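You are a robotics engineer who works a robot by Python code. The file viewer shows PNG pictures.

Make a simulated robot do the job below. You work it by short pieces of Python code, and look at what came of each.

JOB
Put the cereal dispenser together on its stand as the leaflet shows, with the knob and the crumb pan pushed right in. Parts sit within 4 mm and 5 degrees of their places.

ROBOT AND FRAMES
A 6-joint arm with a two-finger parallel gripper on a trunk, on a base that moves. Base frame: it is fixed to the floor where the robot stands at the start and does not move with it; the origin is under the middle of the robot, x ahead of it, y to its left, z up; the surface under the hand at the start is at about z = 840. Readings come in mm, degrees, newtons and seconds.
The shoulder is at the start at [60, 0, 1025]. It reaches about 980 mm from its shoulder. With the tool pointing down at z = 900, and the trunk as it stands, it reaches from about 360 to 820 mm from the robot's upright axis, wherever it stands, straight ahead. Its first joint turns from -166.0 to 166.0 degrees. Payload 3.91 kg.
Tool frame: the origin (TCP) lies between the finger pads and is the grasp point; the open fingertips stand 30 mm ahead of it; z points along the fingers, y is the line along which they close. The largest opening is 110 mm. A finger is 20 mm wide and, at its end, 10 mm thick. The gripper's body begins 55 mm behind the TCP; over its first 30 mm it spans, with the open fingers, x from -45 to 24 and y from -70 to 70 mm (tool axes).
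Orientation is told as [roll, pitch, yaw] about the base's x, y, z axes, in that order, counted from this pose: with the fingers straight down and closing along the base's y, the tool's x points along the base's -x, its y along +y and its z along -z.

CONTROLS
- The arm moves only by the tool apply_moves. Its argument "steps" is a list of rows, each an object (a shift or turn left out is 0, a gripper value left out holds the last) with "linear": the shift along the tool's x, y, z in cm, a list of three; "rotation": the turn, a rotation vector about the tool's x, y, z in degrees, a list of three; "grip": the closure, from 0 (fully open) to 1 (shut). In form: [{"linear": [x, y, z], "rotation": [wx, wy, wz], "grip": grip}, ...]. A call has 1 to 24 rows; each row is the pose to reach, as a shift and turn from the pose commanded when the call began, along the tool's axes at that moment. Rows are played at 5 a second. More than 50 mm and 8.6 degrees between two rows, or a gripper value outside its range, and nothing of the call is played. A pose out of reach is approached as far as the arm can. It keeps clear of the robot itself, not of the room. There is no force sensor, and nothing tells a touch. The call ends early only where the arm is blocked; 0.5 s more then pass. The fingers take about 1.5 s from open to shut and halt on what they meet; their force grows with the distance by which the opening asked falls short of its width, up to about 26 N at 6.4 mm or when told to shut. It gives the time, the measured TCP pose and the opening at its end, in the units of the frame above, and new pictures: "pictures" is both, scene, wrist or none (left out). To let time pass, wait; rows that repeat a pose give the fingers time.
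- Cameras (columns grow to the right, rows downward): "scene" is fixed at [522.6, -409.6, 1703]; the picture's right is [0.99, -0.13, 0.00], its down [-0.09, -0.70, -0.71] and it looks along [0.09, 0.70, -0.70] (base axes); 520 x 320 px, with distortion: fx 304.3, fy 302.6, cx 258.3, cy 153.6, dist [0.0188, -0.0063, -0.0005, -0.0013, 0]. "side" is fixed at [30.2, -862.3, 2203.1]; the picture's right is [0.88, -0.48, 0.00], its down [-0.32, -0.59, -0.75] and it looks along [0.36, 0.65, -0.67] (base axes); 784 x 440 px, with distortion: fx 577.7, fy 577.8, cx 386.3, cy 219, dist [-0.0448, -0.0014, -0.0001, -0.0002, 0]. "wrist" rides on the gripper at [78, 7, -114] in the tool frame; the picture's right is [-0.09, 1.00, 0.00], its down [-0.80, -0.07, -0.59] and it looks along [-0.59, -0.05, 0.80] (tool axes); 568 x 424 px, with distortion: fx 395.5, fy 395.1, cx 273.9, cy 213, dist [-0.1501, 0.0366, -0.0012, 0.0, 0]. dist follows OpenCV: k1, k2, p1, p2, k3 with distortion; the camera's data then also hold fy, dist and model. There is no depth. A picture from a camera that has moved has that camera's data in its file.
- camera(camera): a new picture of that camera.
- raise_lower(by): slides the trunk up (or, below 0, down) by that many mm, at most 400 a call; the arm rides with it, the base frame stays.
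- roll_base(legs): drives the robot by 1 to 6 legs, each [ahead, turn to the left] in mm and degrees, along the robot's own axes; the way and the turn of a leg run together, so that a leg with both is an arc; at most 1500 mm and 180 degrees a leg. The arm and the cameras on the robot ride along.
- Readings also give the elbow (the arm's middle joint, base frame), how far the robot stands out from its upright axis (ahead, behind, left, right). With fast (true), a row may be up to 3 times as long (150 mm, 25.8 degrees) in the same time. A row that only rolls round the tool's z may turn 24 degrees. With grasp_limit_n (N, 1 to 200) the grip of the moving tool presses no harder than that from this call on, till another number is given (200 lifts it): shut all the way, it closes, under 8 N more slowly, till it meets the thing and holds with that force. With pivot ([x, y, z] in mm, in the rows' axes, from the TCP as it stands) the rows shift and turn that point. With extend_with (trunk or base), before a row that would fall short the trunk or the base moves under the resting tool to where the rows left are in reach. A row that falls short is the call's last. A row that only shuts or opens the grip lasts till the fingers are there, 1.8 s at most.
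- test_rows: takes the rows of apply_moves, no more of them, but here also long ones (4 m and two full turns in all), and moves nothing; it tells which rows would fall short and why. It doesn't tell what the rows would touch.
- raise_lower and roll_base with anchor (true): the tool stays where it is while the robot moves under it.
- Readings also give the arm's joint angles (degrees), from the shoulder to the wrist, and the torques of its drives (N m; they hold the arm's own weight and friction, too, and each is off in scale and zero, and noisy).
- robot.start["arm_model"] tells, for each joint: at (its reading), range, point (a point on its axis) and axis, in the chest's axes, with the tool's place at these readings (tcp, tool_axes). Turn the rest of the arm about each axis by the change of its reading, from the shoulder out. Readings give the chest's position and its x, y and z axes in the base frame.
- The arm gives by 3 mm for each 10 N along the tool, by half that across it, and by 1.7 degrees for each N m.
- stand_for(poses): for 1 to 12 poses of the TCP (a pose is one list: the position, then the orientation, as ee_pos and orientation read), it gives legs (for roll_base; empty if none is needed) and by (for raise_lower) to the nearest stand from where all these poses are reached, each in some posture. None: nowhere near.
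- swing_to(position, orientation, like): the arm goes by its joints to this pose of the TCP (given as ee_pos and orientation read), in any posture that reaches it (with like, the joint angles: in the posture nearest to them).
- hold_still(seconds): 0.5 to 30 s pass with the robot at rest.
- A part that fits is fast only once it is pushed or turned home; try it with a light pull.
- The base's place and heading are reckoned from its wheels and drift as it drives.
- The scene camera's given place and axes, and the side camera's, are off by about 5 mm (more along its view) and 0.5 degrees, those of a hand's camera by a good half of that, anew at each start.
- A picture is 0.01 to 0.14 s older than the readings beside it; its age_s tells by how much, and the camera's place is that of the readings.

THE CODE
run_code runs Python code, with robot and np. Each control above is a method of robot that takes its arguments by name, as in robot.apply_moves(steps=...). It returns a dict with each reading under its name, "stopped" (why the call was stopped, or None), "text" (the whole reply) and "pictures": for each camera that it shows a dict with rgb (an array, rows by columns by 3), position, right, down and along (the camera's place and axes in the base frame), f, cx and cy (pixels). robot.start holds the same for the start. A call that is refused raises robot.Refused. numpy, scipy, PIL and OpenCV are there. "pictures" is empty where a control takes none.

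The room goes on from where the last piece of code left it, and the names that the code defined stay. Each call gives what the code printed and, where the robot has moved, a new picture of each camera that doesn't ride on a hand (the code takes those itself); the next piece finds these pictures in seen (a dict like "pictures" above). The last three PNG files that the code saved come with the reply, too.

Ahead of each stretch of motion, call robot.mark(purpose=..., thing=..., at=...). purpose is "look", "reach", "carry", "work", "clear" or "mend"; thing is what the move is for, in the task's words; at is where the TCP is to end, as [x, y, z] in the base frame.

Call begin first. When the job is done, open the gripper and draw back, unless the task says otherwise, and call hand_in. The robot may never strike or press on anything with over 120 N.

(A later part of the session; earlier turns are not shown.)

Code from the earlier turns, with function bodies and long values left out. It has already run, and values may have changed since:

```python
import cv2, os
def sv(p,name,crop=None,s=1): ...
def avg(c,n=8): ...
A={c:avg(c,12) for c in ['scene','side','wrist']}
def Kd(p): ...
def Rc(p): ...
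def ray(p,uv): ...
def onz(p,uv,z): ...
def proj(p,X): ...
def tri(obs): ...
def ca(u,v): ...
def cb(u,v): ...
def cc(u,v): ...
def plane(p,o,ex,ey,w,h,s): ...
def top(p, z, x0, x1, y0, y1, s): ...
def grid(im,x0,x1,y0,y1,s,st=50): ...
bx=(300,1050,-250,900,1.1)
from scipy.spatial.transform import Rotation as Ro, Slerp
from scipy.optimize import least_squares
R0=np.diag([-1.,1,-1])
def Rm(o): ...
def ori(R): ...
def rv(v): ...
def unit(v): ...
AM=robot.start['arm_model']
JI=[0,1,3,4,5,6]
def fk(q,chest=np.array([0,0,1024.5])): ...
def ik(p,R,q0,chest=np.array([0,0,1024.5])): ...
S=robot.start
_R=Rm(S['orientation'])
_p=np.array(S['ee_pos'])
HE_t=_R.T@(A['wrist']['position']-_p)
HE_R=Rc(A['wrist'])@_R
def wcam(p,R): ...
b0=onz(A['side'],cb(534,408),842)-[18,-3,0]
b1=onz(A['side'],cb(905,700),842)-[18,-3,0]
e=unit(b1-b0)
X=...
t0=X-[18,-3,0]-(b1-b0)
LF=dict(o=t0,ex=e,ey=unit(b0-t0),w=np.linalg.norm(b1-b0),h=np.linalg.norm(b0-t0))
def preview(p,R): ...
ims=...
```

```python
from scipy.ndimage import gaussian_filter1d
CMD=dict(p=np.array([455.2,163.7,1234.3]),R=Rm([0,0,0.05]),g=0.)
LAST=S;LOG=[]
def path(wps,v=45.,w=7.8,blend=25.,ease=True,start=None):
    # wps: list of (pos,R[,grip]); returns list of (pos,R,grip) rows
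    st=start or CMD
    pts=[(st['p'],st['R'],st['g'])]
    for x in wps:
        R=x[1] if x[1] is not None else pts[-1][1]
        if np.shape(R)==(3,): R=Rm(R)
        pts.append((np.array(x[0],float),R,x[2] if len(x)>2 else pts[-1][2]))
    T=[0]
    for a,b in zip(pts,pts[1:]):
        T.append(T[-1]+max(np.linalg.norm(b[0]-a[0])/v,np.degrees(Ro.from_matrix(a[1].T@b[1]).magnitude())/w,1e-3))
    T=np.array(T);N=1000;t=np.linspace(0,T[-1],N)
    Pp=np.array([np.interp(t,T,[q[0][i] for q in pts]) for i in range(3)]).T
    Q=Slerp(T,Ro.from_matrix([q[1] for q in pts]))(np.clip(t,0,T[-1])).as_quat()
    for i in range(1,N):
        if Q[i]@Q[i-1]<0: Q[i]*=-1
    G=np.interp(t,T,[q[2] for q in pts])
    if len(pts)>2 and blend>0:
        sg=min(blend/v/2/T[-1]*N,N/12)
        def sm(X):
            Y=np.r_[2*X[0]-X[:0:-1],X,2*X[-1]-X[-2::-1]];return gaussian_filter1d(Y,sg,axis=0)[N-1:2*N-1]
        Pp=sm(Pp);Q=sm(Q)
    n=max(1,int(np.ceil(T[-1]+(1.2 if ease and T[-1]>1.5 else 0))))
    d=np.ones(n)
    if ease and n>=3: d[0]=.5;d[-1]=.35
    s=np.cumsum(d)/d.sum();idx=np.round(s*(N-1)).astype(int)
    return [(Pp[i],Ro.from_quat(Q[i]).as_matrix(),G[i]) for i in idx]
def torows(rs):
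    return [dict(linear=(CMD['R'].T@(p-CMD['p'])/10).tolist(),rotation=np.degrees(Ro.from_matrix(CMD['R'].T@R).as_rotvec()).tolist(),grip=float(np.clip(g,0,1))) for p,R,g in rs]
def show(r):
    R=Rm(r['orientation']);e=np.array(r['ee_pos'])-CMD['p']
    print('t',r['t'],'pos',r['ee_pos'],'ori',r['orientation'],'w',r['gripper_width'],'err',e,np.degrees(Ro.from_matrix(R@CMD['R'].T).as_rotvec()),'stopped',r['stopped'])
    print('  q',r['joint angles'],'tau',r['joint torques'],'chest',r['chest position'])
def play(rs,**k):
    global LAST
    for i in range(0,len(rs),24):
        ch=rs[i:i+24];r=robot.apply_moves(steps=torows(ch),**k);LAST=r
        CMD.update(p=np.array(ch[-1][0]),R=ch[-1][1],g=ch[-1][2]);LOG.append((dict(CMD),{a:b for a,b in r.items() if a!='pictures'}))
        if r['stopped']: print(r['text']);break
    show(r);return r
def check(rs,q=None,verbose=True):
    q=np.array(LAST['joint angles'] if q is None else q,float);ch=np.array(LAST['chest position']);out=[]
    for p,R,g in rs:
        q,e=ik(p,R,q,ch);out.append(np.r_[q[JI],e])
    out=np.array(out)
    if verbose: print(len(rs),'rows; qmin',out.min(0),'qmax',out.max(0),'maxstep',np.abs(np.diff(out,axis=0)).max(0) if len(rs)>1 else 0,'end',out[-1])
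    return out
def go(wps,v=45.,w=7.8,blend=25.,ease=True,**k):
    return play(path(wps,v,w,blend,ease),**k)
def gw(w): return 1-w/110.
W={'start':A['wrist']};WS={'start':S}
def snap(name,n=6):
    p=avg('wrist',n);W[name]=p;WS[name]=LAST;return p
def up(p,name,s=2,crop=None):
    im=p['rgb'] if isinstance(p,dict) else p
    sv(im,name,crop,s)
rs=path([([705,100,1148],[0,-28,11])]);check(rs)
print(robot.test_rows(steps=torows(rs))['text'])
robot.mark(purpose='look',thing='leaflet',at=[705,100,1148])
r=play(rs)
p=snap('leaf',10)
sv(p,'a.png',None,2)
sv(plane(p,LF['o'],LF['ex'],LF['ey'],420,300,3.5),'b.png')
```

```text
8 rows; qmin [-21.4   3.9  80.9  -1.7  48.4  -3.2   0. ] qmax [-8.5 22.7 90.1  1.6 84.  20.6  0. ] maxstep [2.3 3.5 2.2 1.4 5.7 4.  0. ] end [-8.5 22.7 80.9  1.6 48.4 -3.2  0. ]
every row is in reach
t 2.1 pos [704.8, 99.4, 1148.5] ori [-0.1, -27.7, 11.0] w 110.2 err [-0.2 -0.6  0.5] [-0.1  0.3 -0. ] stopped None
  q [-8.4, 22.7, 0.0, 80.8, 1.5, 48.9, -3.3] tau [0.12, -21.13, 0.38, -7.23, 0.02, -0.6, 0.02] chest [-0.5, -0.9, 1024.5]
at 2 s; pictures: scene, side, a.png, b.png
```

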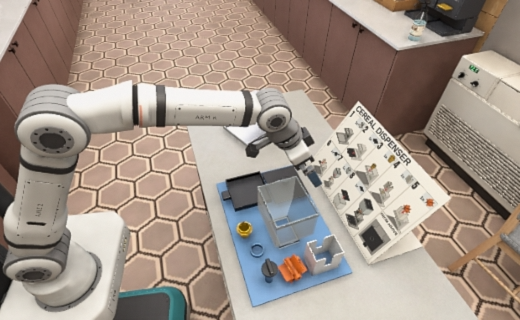

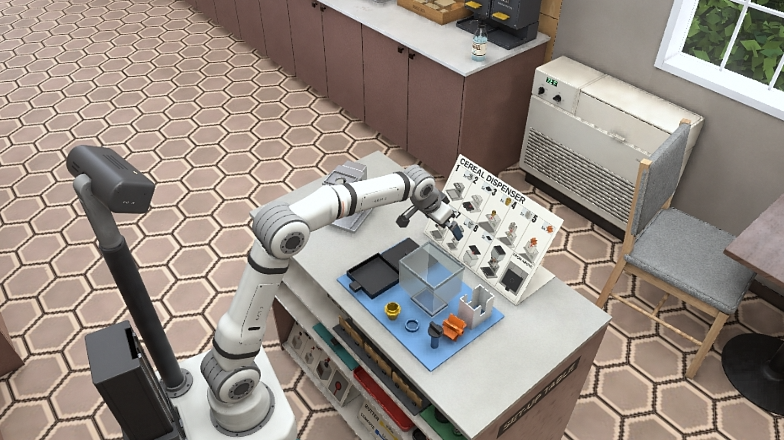

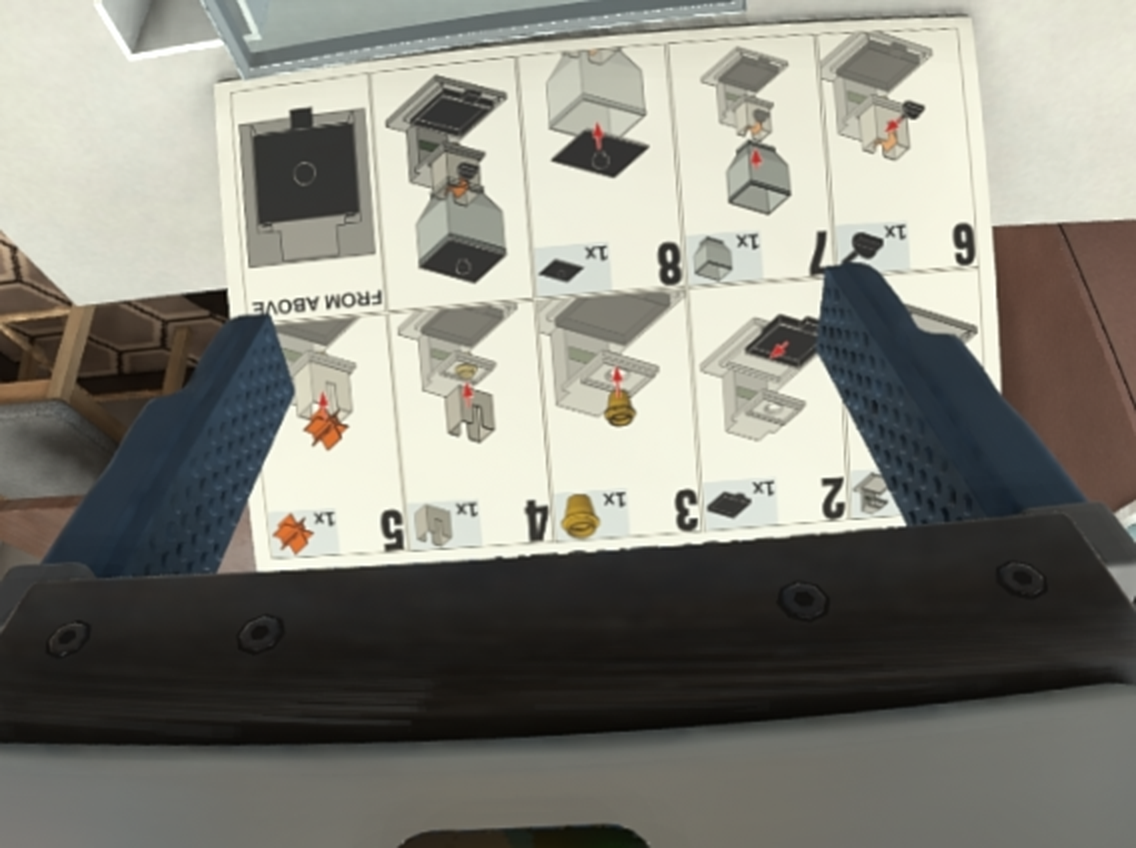

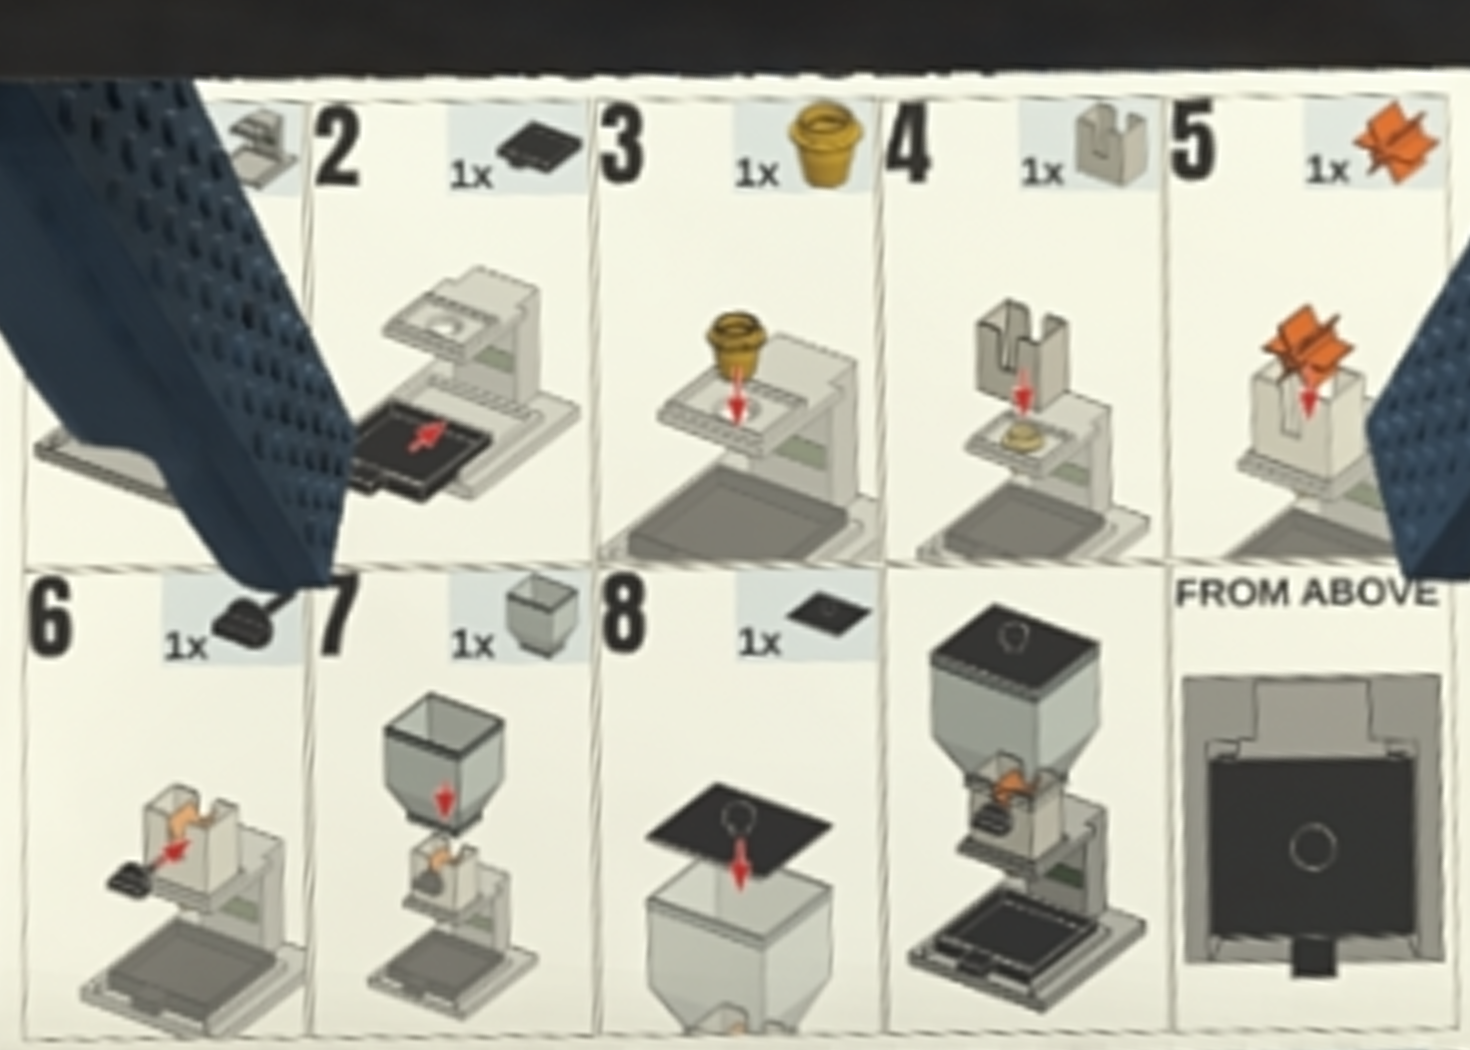

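```python
p=snap('leaf',24)
def lf(x0,y0,w,h,s): return plane(p,LF['o']+LF['ex']*x0+LF['ey']*y0,LF['ex'],LF['ey'],w,h,s)
sv(lf(250,25,165,140,8),'a.png')
sv(lf(10,160,160,140,8),'b.png')
sv(lf(250,160,165,135,8),'c.png')
A2={c:avg(c,10) for c in ['side']}
```

```text
at 2 s; pictures: a.png, b.png, c.png
```

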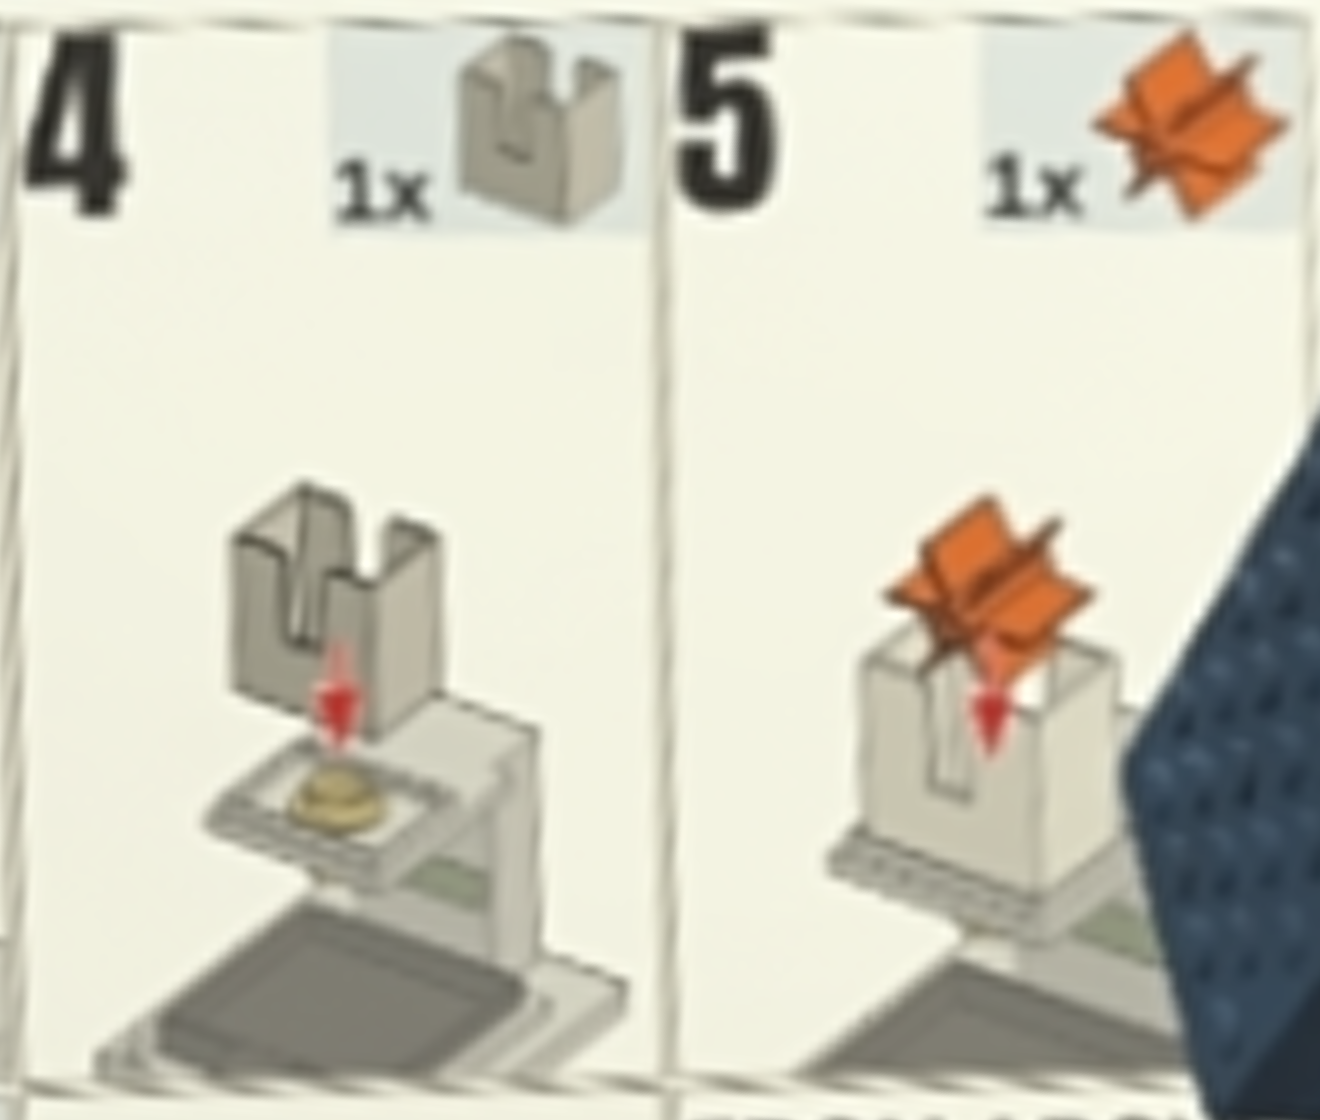

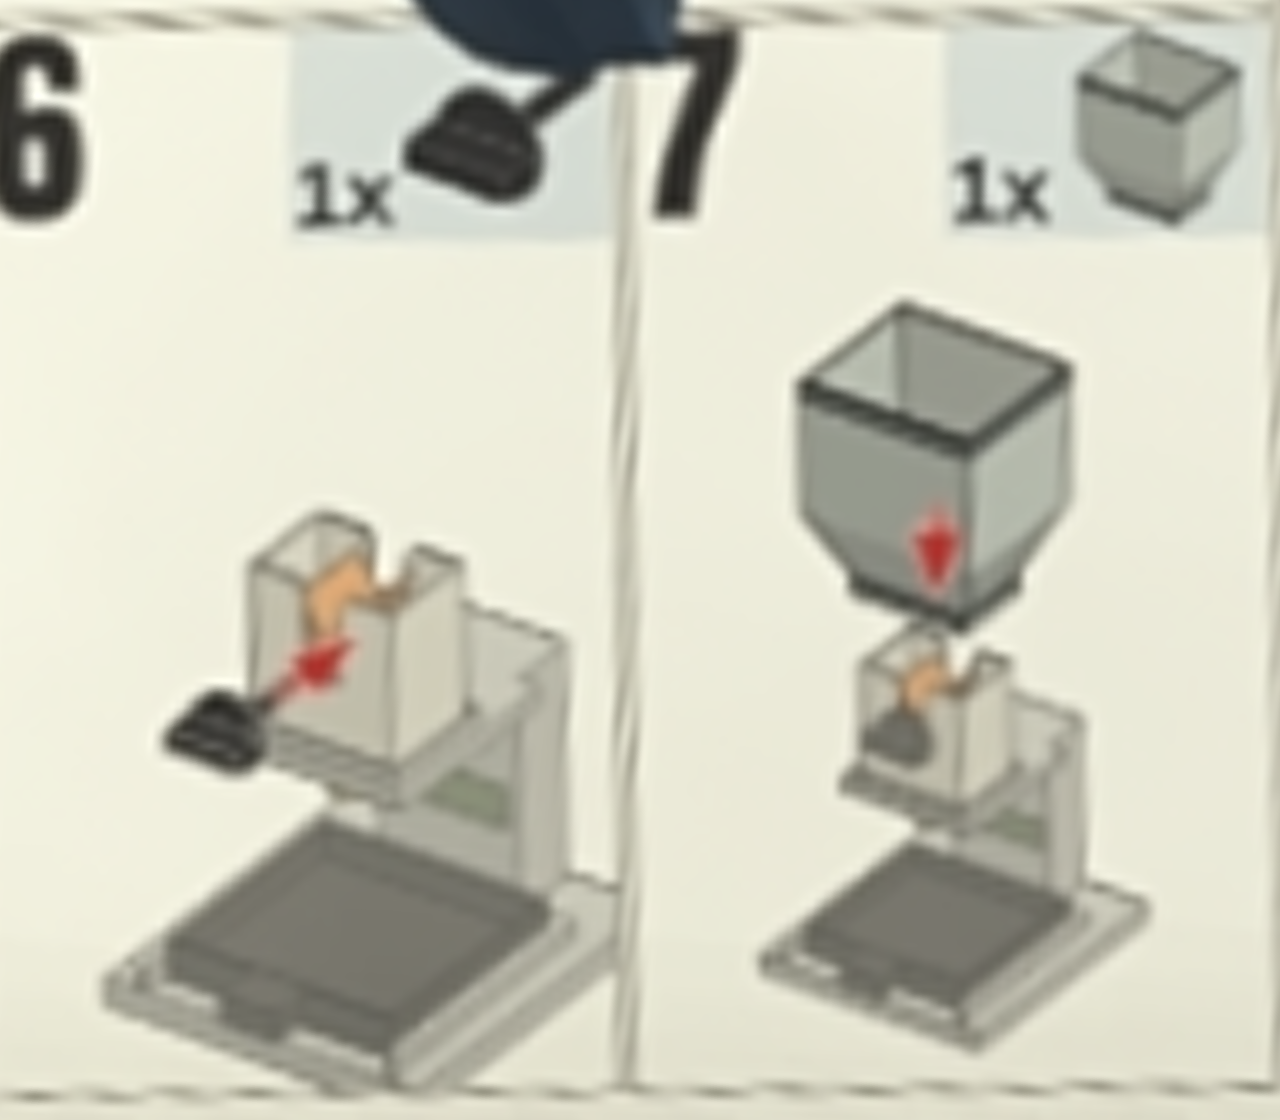

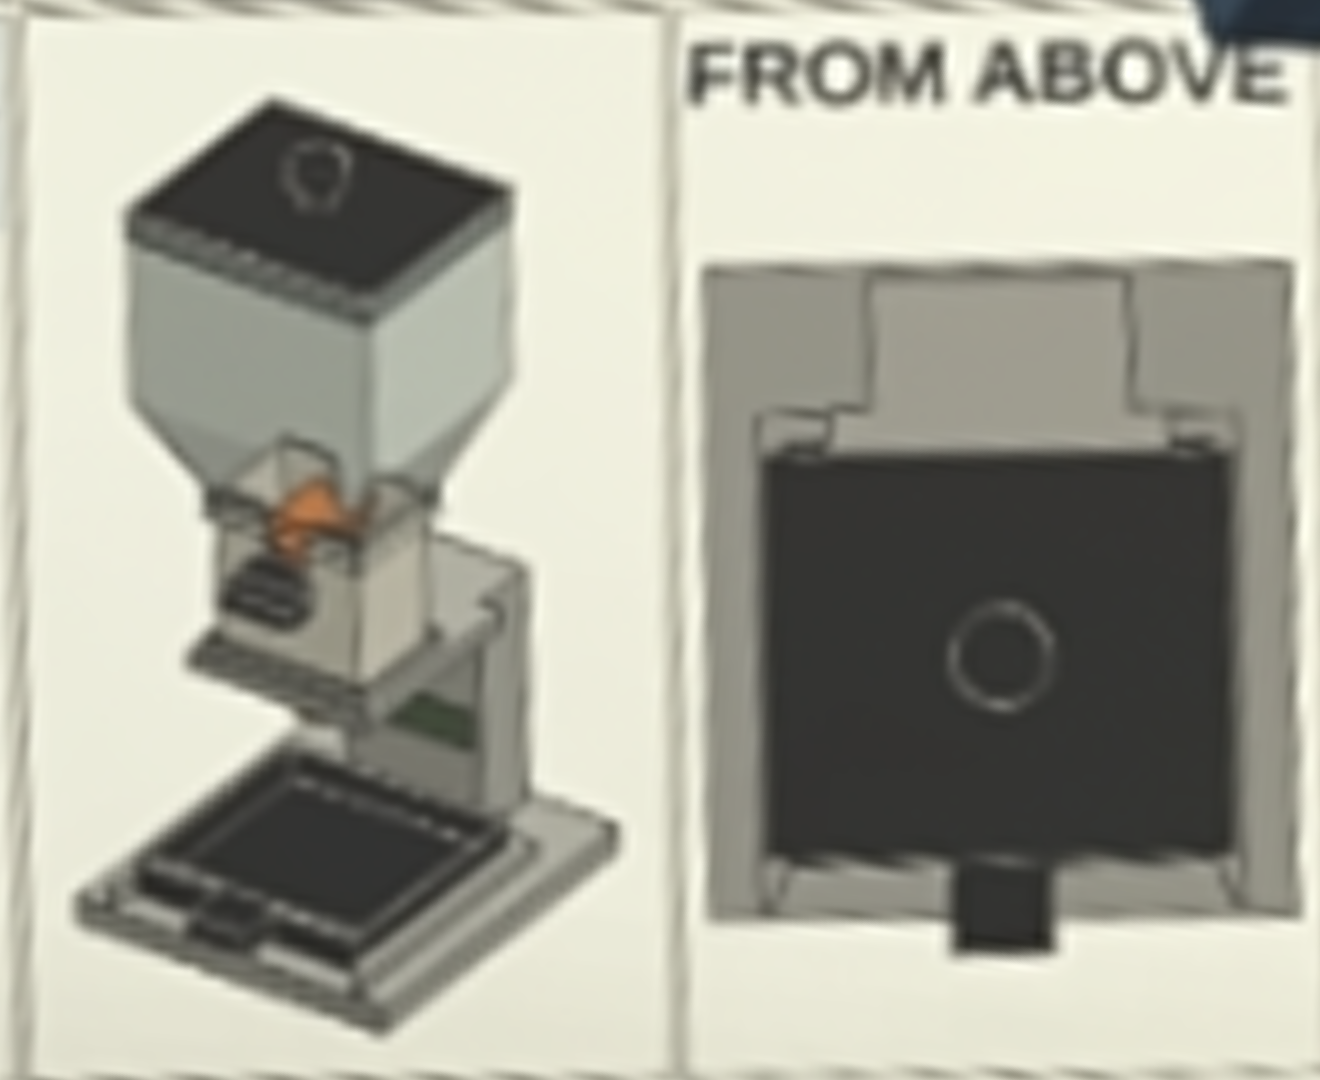

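```python
print(LAST['stands out'])
sv(A2['side'],'a.png',(295,150,395,240),10)
sv(A['scene'],'b.png',(0,190,260,320),4)
bx=(-300,600,-450,450,1.)
sv(grid(top(A['scene'],250,*bx),*bx),'c.png')
def cs(u,v): return (215+(u+.5)/12-.5,80+(v+.5)/12-.5)
for uv in [(97,562),(428,815),(840,560)]: print(onz(A['scene'],cs(*uv),850))
for z in [980,1000,1020]: print(onz(A['scene'],cs(420,272),z))
```

```text
[739.0, 260.0, 268.0, 263.0]
[498.5 630.7 850. ]
[603.5 481.9 850. ]
[767.2 597.6 850. ]
[617.5 612.7 980. ]
[ 614.9  584.4 1000. ]
[ 612.3  556.2 1020. ]
at 2 s; pictures: a.png, b.png, c.png
```

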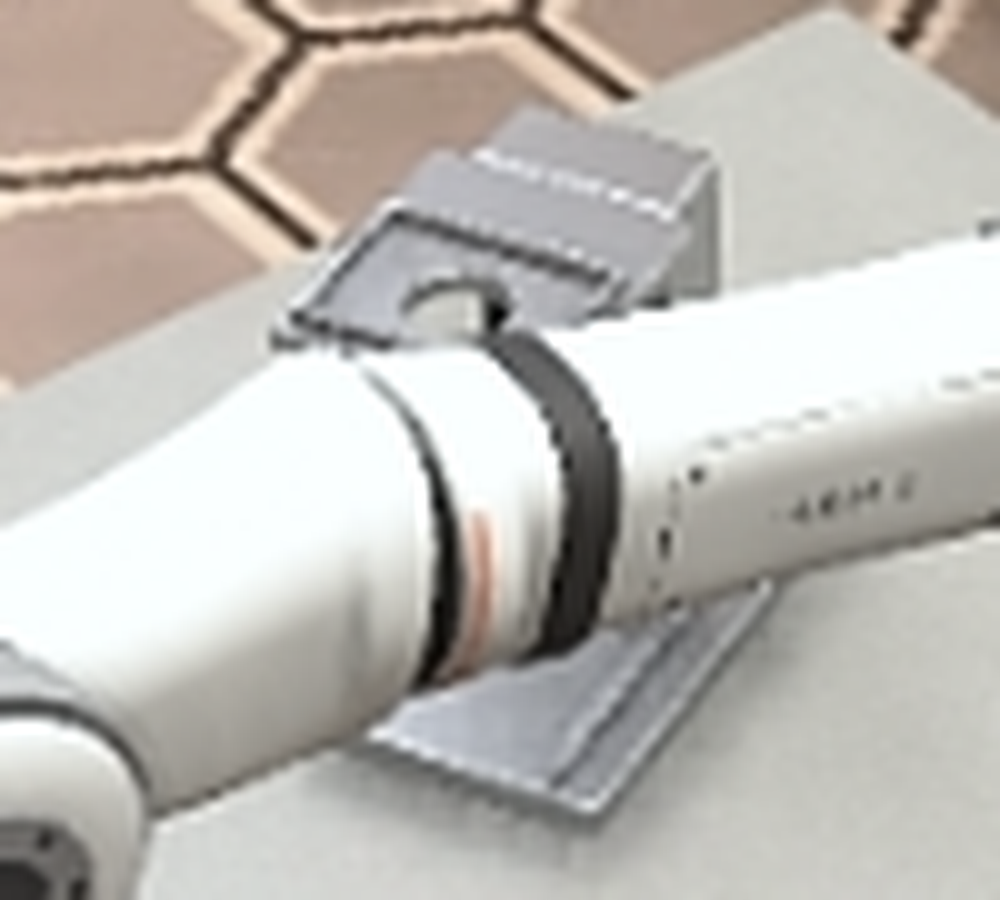

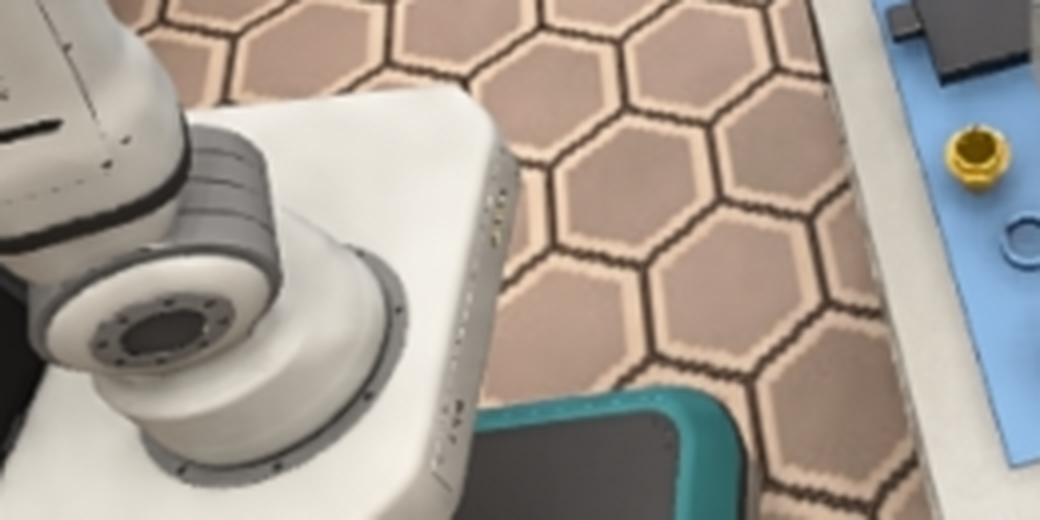

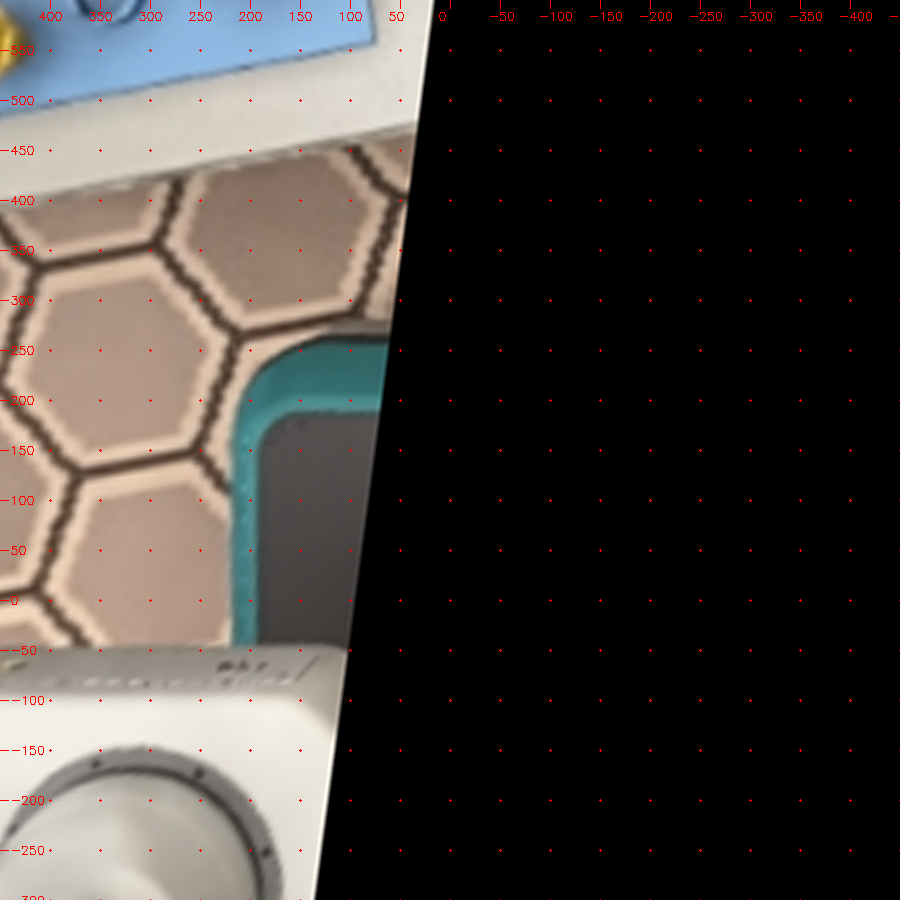

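```python
robot.mark(purpose='reach',thing='crumb pan',at=[705,100,1148])
r=robot.roll_base(legs=[[0,66],[160,0]],anchor=True);LAST=r
print(r['text'])
p=snap('leaf2',10)
sv(p,'a.png',None,2)
```

```text
t: 15.8
ee_pos: [701.0, 132.3, 1147.2]
orientation: [0.0, -28.1, 13.3]
gripper_width: 110.2
joint angles: [78.6, 15.4, 0.0, 91.6, 14.4, 47.8, -30.4]
joint torques: [-0.98, -19.12, 0.26, -6.68, 0.11, -0.48, 0.06]
elbow: [249.4, 173.6, 1401.4]
trunk travel left (down, up): [-450.0, 160.0]
robot x, y, heading: [82.4, 141.0, 68.9]
stands out: [281.0, 260.0, 268.0, 632.0]
chest position: [86.6, 139.1, 1024.7]
chest axes: [[0.36, 0.933, -0.0001], [-0.933, 0.36, 0.0001], [0.0001, 0.0001, 1.0]]
at 16 s; pictures: scene, side, a.png
```

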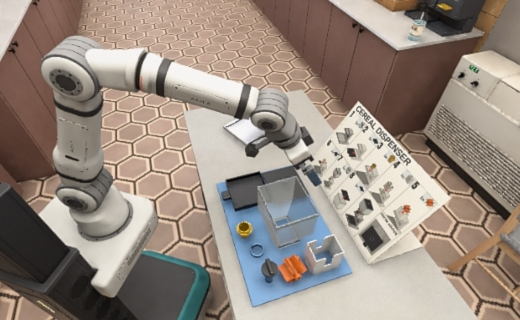

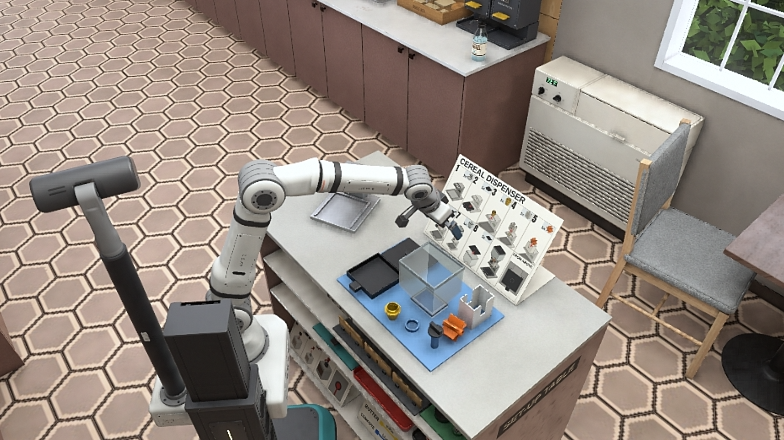

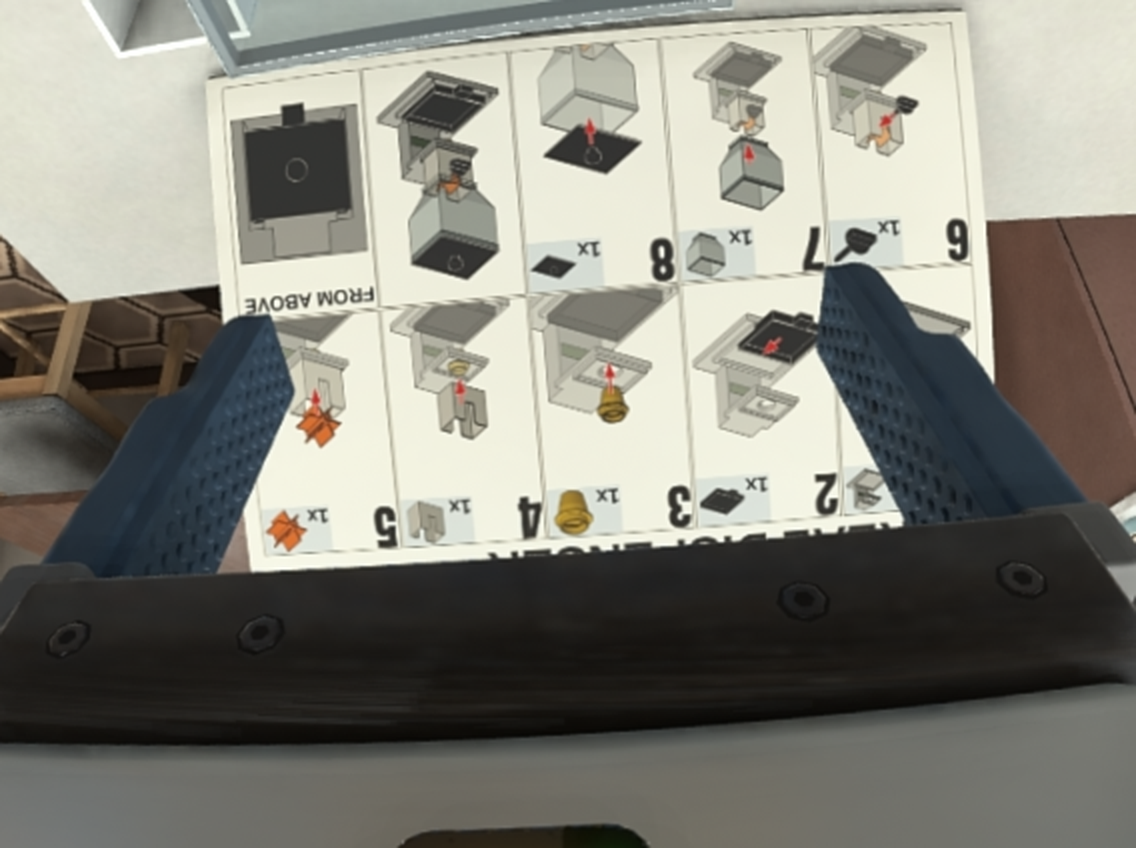

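```python
r=robot.camera(camera='wrist');print(r['text'])
print({k:v for k,v in robot.camera(camera='scene')['pictures']['scene'].items() if k!='rgb'})
g1=cv2.cvtColor(W['leaf']['rgb'],cv2.COLOR_RGB2GRAY);g2=cv2.cvtColor(W['leaf2']['rgb'],cv2.COLOR_RGB2GRAY)
m=np.zeros_like(g1);cv2.fillPoly(m,[np.array([[125,50],[480,20],[485,120],[400,125],[400,250],[160,265],[155,150],[125,145]])],255)
f1=cv2.goodFeaturesToTrack(g1,200,.02,6,mask=m);f2,st,er=cv2.calcOpticalFlowPyrLK(g1,g2,f1,None,winSize=(15,15),maxLevel=2)
f1=f1[st[:,0]==1,0];f2=f2[st[:,0]==1,0]
n=np.cross(LF['ex'],LF['ey']);v=ray(W['leaf'],f1);o=W['leaf']['position'];X=o+v*(((LF['o']-o)@n)/(v@n))[:,None]
def res(x): return (proj(W['leaf2'],X@rv([0,0,x[2]]).T+[x[0],x[1],x[3]])-f2).ravel()
s=least_squares(res,[0,0,2,0],loss='soft_l1',f_scale=.3);print(s.x.round(2).tolist(),np.median(np.abs(s.fun)),len(f1))
TR=rv([0,0,s.x[2]]);Tt=np.array([s.x[0],s.x[1],0])
def N(X): return np.array(X,float)@TR.T+Tt
def ncam(p):
    c=dict(p);c['position']=N(p['position'])
    for k in ['right','down','along']: c[k]=TR@p[k]
    return c
for nm,x in [('tab',[500,235,850]),('hole',[617,603,987]),('housing',[785,-25,850]),('spout',[565,80,850])]: print(nm,N(x))
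```

```text
taken
{'position': array([ 522.6, -409.5, 1703. ]), 'right': array([ 1. , -0.1,  0. ]), 'down': array([-0.1, -0.7, -0.7]), 'along': array([ 0.1,  0.7, -0.7]), 'f': 304.3, 'cx': 258.3, 'cy': 153.6, 'fy': 302.6, 'dist': array([ 0., -0., -0., -0.,  0.]), 'model': 'radial', 'age_s': 0.081}
[0.34, -1.76, 2.44, 0.24] 0.043005111456722034 200
tab [489.9 254.3 850. ]
hole [591.1 626.9 987. ]
housing [785.7   6.6 850. ]
spout [561.4 102.2 850. ]
at 16 s; pictures: none, as the robot has not moved
```

```python
def fk(q,chest=None):
    p=np.array(AM['tcp'],float);R=np.array(AM['tool_axes'],float).T
    for j in JI[::-1]:
        Q=rv(unit(AM['axis'][j])*(q[j]-AM['at'][j]));o=np.array(AM['point'][j])
        p=o+Q@(p-o);R=Q@R
    C=np.array(LAST['chest axes']).T
    return C@p+(np.array(LAST['chest position']) if chest is None else chest),C@R
pp,RR=fk(LAST['joint angles']);print(pp,ori(RR))
F={'scene':ncam(A['scene']),'side':ncam(A['side'])}
W['start']=ncam(W['start']);W['leaf']=ncam(W['leaf'])
CMD.update(p=np.array(LAST['ee_pos']),R=Rm(LAST['orientation']))
rs=path([([550,220,1085],[0,-22,13.3],.1),([468,249,955],[0,-20,13.3],gw(80))],blend=60);check(rs)
print(robot.test_rows(steps=torows(rs))['text'])
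rs2=path([([470,249,955],[0,-20,13.3]),([482,252,873],[0,-20,13.3])]);print(robot.test_rows(steps=torows(rs2))['text']);check(rs2)
robot.mark(purpose='reach',thing='crumb pan',at=[482,252,873])
r=play(rs)
p=snap('pan1',8);sv(p,'a.png',None,2)
```

```text
[ 702.2  131.7 1147.4] [ -0.  -28.   13.4]
9 rows; qmin [ 61.5  -1.9  96.    7.   16.4 -29.4   0. ] qmax [ 77.6  13.  142.8  13.8  46.3 -12.4   0. ] maxstep [2.8 4.2 7.5 1.8 6.7 3.6 0. ] end [ 61.5   1.1 142.8   7.1  16.4 -12.4   0. ]
every row is in reach
every row is in reach
11 rows; qmin [ 61.3   1.4  96.    8.2   2.  -85.2   0. ] qmax [ 77.9  15.7 144.   79.9  45.5 -14.5   0. ] maxstep [ 3.2  7.3  7.6 46.7  7.5 46.7  0. ] end [ 61.3  15.7 144.   79.9   2.  -85.2   0. ]
t 18.5 pos [467.7, 246.5, 954.9] ori [0.0, -19.9, 13.3] w 79.6 err [-0.3 -2.5 -0.1] [-0.   0.1  0. ] stopped None
  q [61.9, 1.2, 0.0, 142.6, 7.7, 16.7, -13.4] tau [-0.95, -10.41, 0.01, -4.64, -0.12, -0.37, 0.11] chest [86.5, 139.0, 1024.7]
at 19 s; pictures: scene, side, a.png
```

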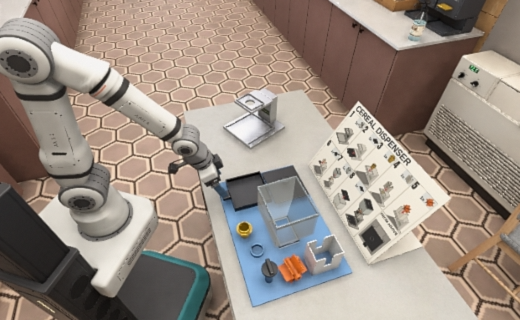

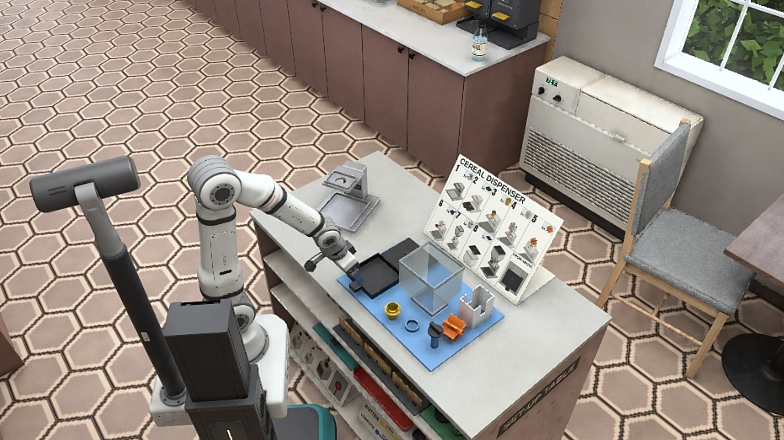

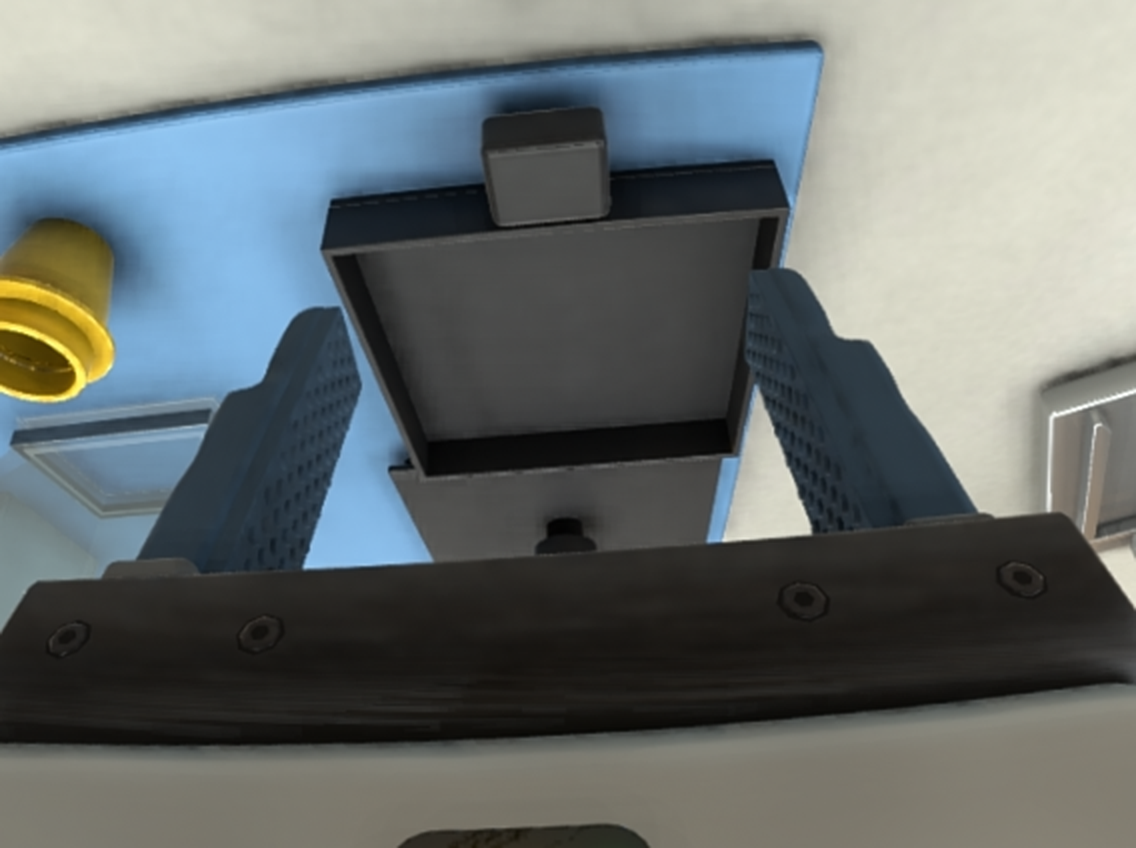

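```python
def zoom(p,crop,s,pts=None,lines=None,ticks=10,gam=1.,name=None):
    x0,y0,x1,y1=crop
    im=p['rgb'][y0:y1,x0:x1].astype(float)
    if gam!=1: im=255*(im/255)**gam
    im=cv2.resize(im,None,fx=s,fy=s,interpolation=cv2.INTER_CUBIC).clip(0,255).astype(np.uint8)
    T=lambda uv:(np.array(uv,float)-[x0,y0]+.5)*s-.5
    if ticks:
        for u in range(-(-x0//ticks)*ticks,x1,ticks):
            a=int(round(T([u,0])[0]));cv2.line(im,(a,0),(a,6),(255,0,0),1);cv2.putText(im,str(u),(a-12,18),0,.38,(255,0,0),1)
        for v in range(-(-y0//ticks)*ticks,y1,ticks):
            a=int(round(T([0,v])[1]));cv2.line(im,(0,a),(6,a),(255,0,0),1);cv2.putText(im,str(v),(8,a+4),0,.38,(255,0,0),1)
    for ln in (lines or []):
        ln=np.array(ln,float);q=np.concatenate([np.linspace(a,b,12) for a,b in zip(ln,ln[1:])])
        cv2.polylines(im,[np.round(T(proj(p,q))*16).astype(np.int32)],False,(0,255,0),1,cv2.LINE_AA,4)
    if pts is not None:
        for uv in T(proj(p,np.array(pts,float).reshape(-1,3))): cv2.circle(im,tuple(np.round(uv*16).astype(int).tolist()),40,(255,0,255),1,cv2.LINE_AA,4)
    if name: sv(im,name)
    return im
def unz(crop,s): return lambda u,v:((u+.5)/s-.5+crop[0],(v+.5)/s-.5+crop[1])
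p=W['pan1'];r=WS['pan1'];R=Rm(r['orientation']);t=np.array(r['ee_pos'])
print(R.T@(p['position']-t),np.round(Rc(p)@R,4).tolist())
r2=WS['leaf2'];R2=Rm(r2['orientation']);print(R2.T@(W['leaf2']['position']-r2['ee_pos']),np.round(Rc(W['leaf2'])@R2,4).tolist())
def fing(t,R,w): return [np.array([[10,s*w/2,-10],[10,s*w/2,30],[-10,s*w/2,30],[-10,s*w/2,-10]])@R.T+t for s in (1,-1)]
zoom(p,(140,10,430,260),4,lines=fing(t,R,79.6),gam=.6,name='a.png',ticks=20)
zoom(W['start'],(260,5,430,245),5,gam=.6,name='b.png',ticks=20)
zoom(p,(220,40,330,125),10,gam=.6,name='c.png');
```

```text
[  77.9    8.7 -113.9] [[-0.0866, 0.9963, 0.0005], [-0.8017, -0.0695, -0.5937], [-0.5915, -0.0518, 0.8047]]
[  78.7    6.6 -114.7] [[-0.0873, 0.9961, 0.0004], [-0.8015, -0.0701, -0.594], [-0.5917, -0.0521, 0.8044]]
at 19 s; pictures: a.png, b.png, c.png
```

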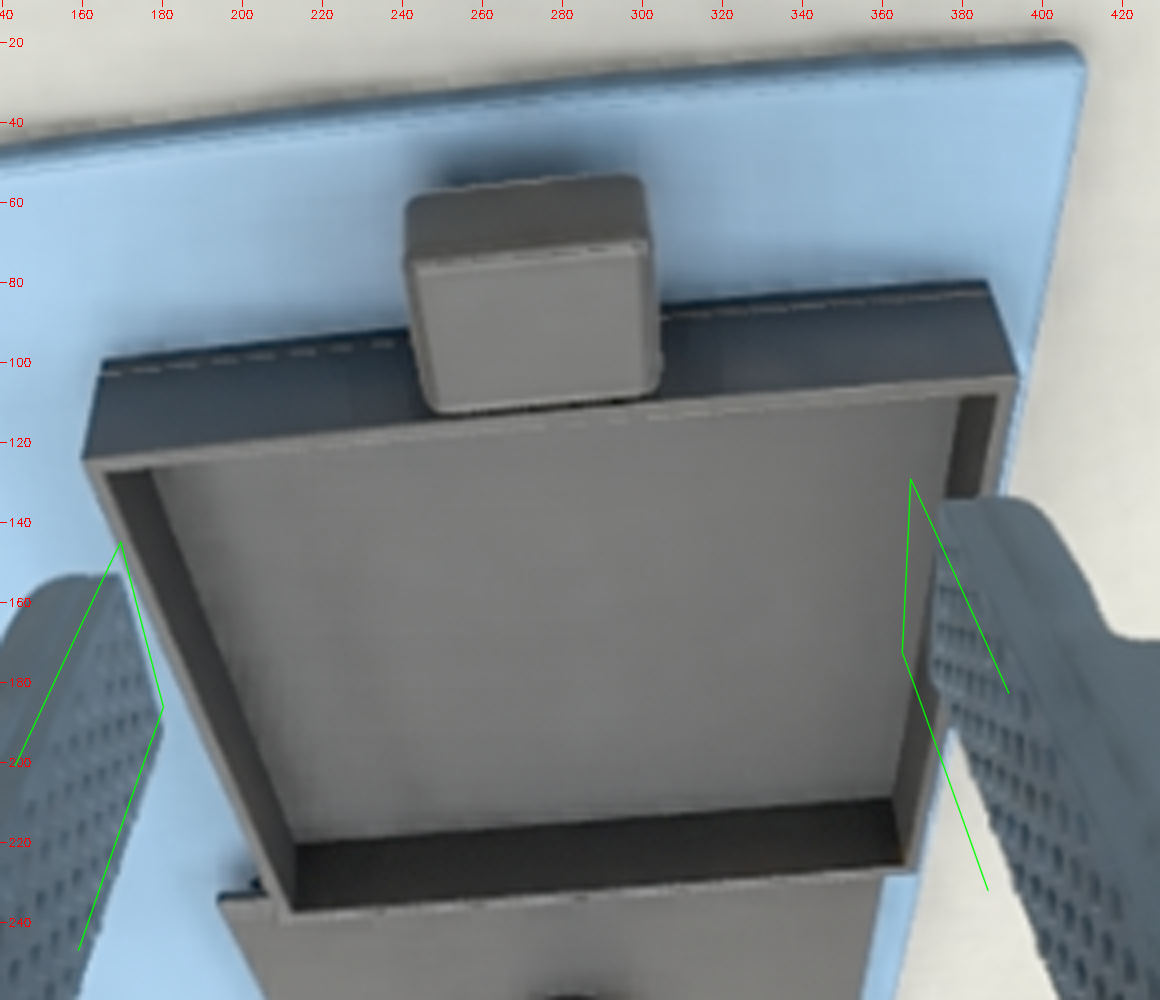

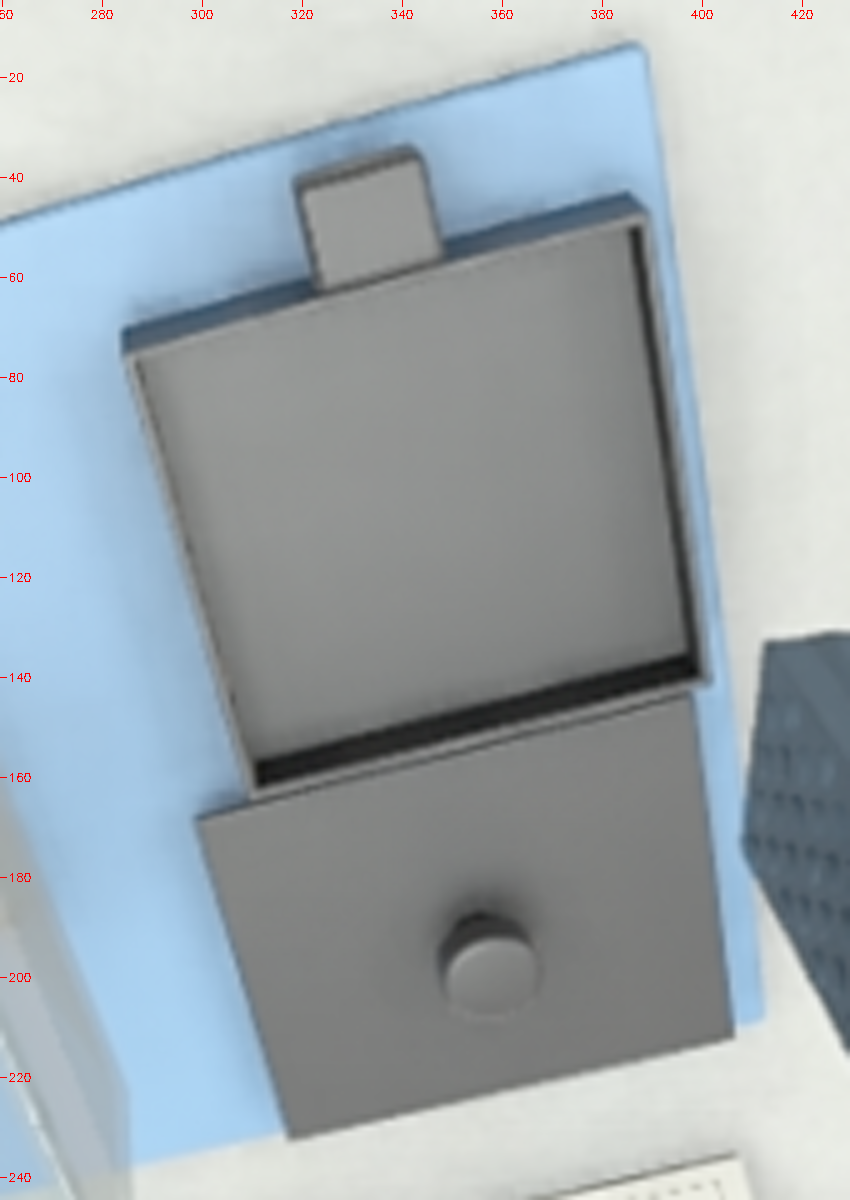

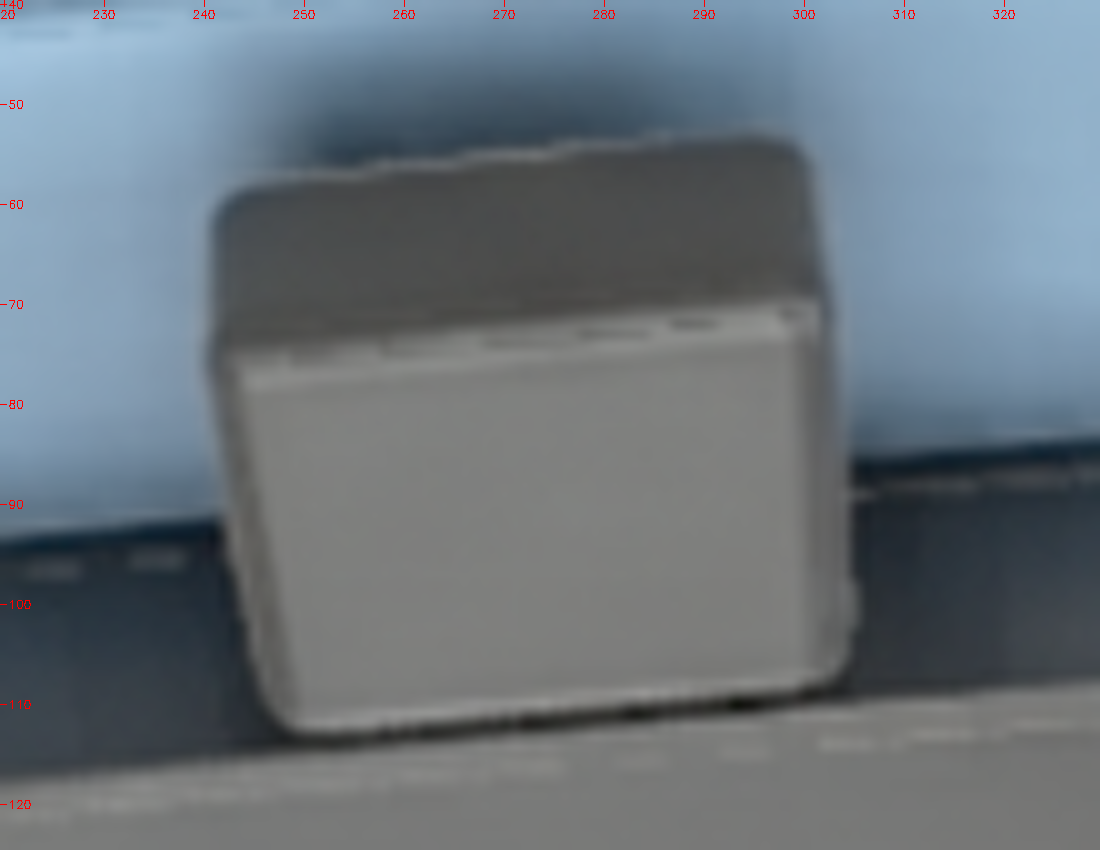

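```python
print(robot.camera(camera='wrist').keys())
za=unz((140,10),4);zb=unz((260,5),5);zc=unz((220,40),10)
prs={'FR':(za(82,460),zb(121,356)),'FL':(za(1019,374),zb(650,214)),'BR':(za(289,915),zb(248,802)),'BL':(za(916,871),zb(713,685)),
'FRb':(za(102,360),zb(122,328)),'FLb':(za(988,280),zb(631,191)),'mat':(za(1086,44),zb(645,41)),'lidFR':(za(218,900),zb(195,820)),
'tabFR':(zc(208,350),zb(297,192)),'tabFL':(zc(832,297),zb(424,158))}
PX={}
for k,(a,b) in prs.items():
    PX[k],e=tri([(W['pan1'],a),(W['start'],b)]);print(k,PX[k],e)
for a,b in [('FR','FL'),('BR','BL'),('FR','BR'),('FL','BL'),('tabFR','tabFL')]:
    d=PX[b]-PX[a];print(a,b,np.linalg.norm(d).round(1),np.degrees(np.arctan2(d[1],d[0])).round(2))
```

```text
dict_keys(['stopped', 'text', 'taken', 'pictures'])
FR [519.  192.1 869.2] [array([-2. , -0.7]), array([0.9, 0.3])]
FL [486.6 318.5 870.9] [array([-3.1,  0.4]), array([ 1.3, -0.6])]
BR [644.9 223.9 869.2] [array([-1.9, -0.4]), array([1.2, 0.1])]
BL [611.4 348.8 871.5] [array([-1.6,  0. ]), array([ 0.9, -0.3])]
FRb [518.  192.6 848.9] [array([-1.4, -0.5]), array([0.7, 0.2])]
FLb [485.9 318.3 851.2] [array([-2.3,  0.3]), array([ 1. , -0.5])]
mat [451.3 320.  845.8] [array([-2.8,  0.8]), array([ 1.1, -0.7])]
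lidFR [654.9 208.9 860.8] [array([-1.1, -0.2]), array([0.7, 0.1])]
tabFR [481.5 234.7 867.3] [array([-2.2, -0.6]), array([1. , 0.1])]
tabFL [473.9 264.7 868.2] [array([-3.4, -0.3]), array([ 1.5, -0.2])]
FR FL 130.5 104.39
BR BL 129.3 105.01
FR BR 129.8 14.16
FL BL 128.4 13.63
tabFR tabFL 31.0 104.19
at 19 s; pictures: none, as the robot has not moved
```

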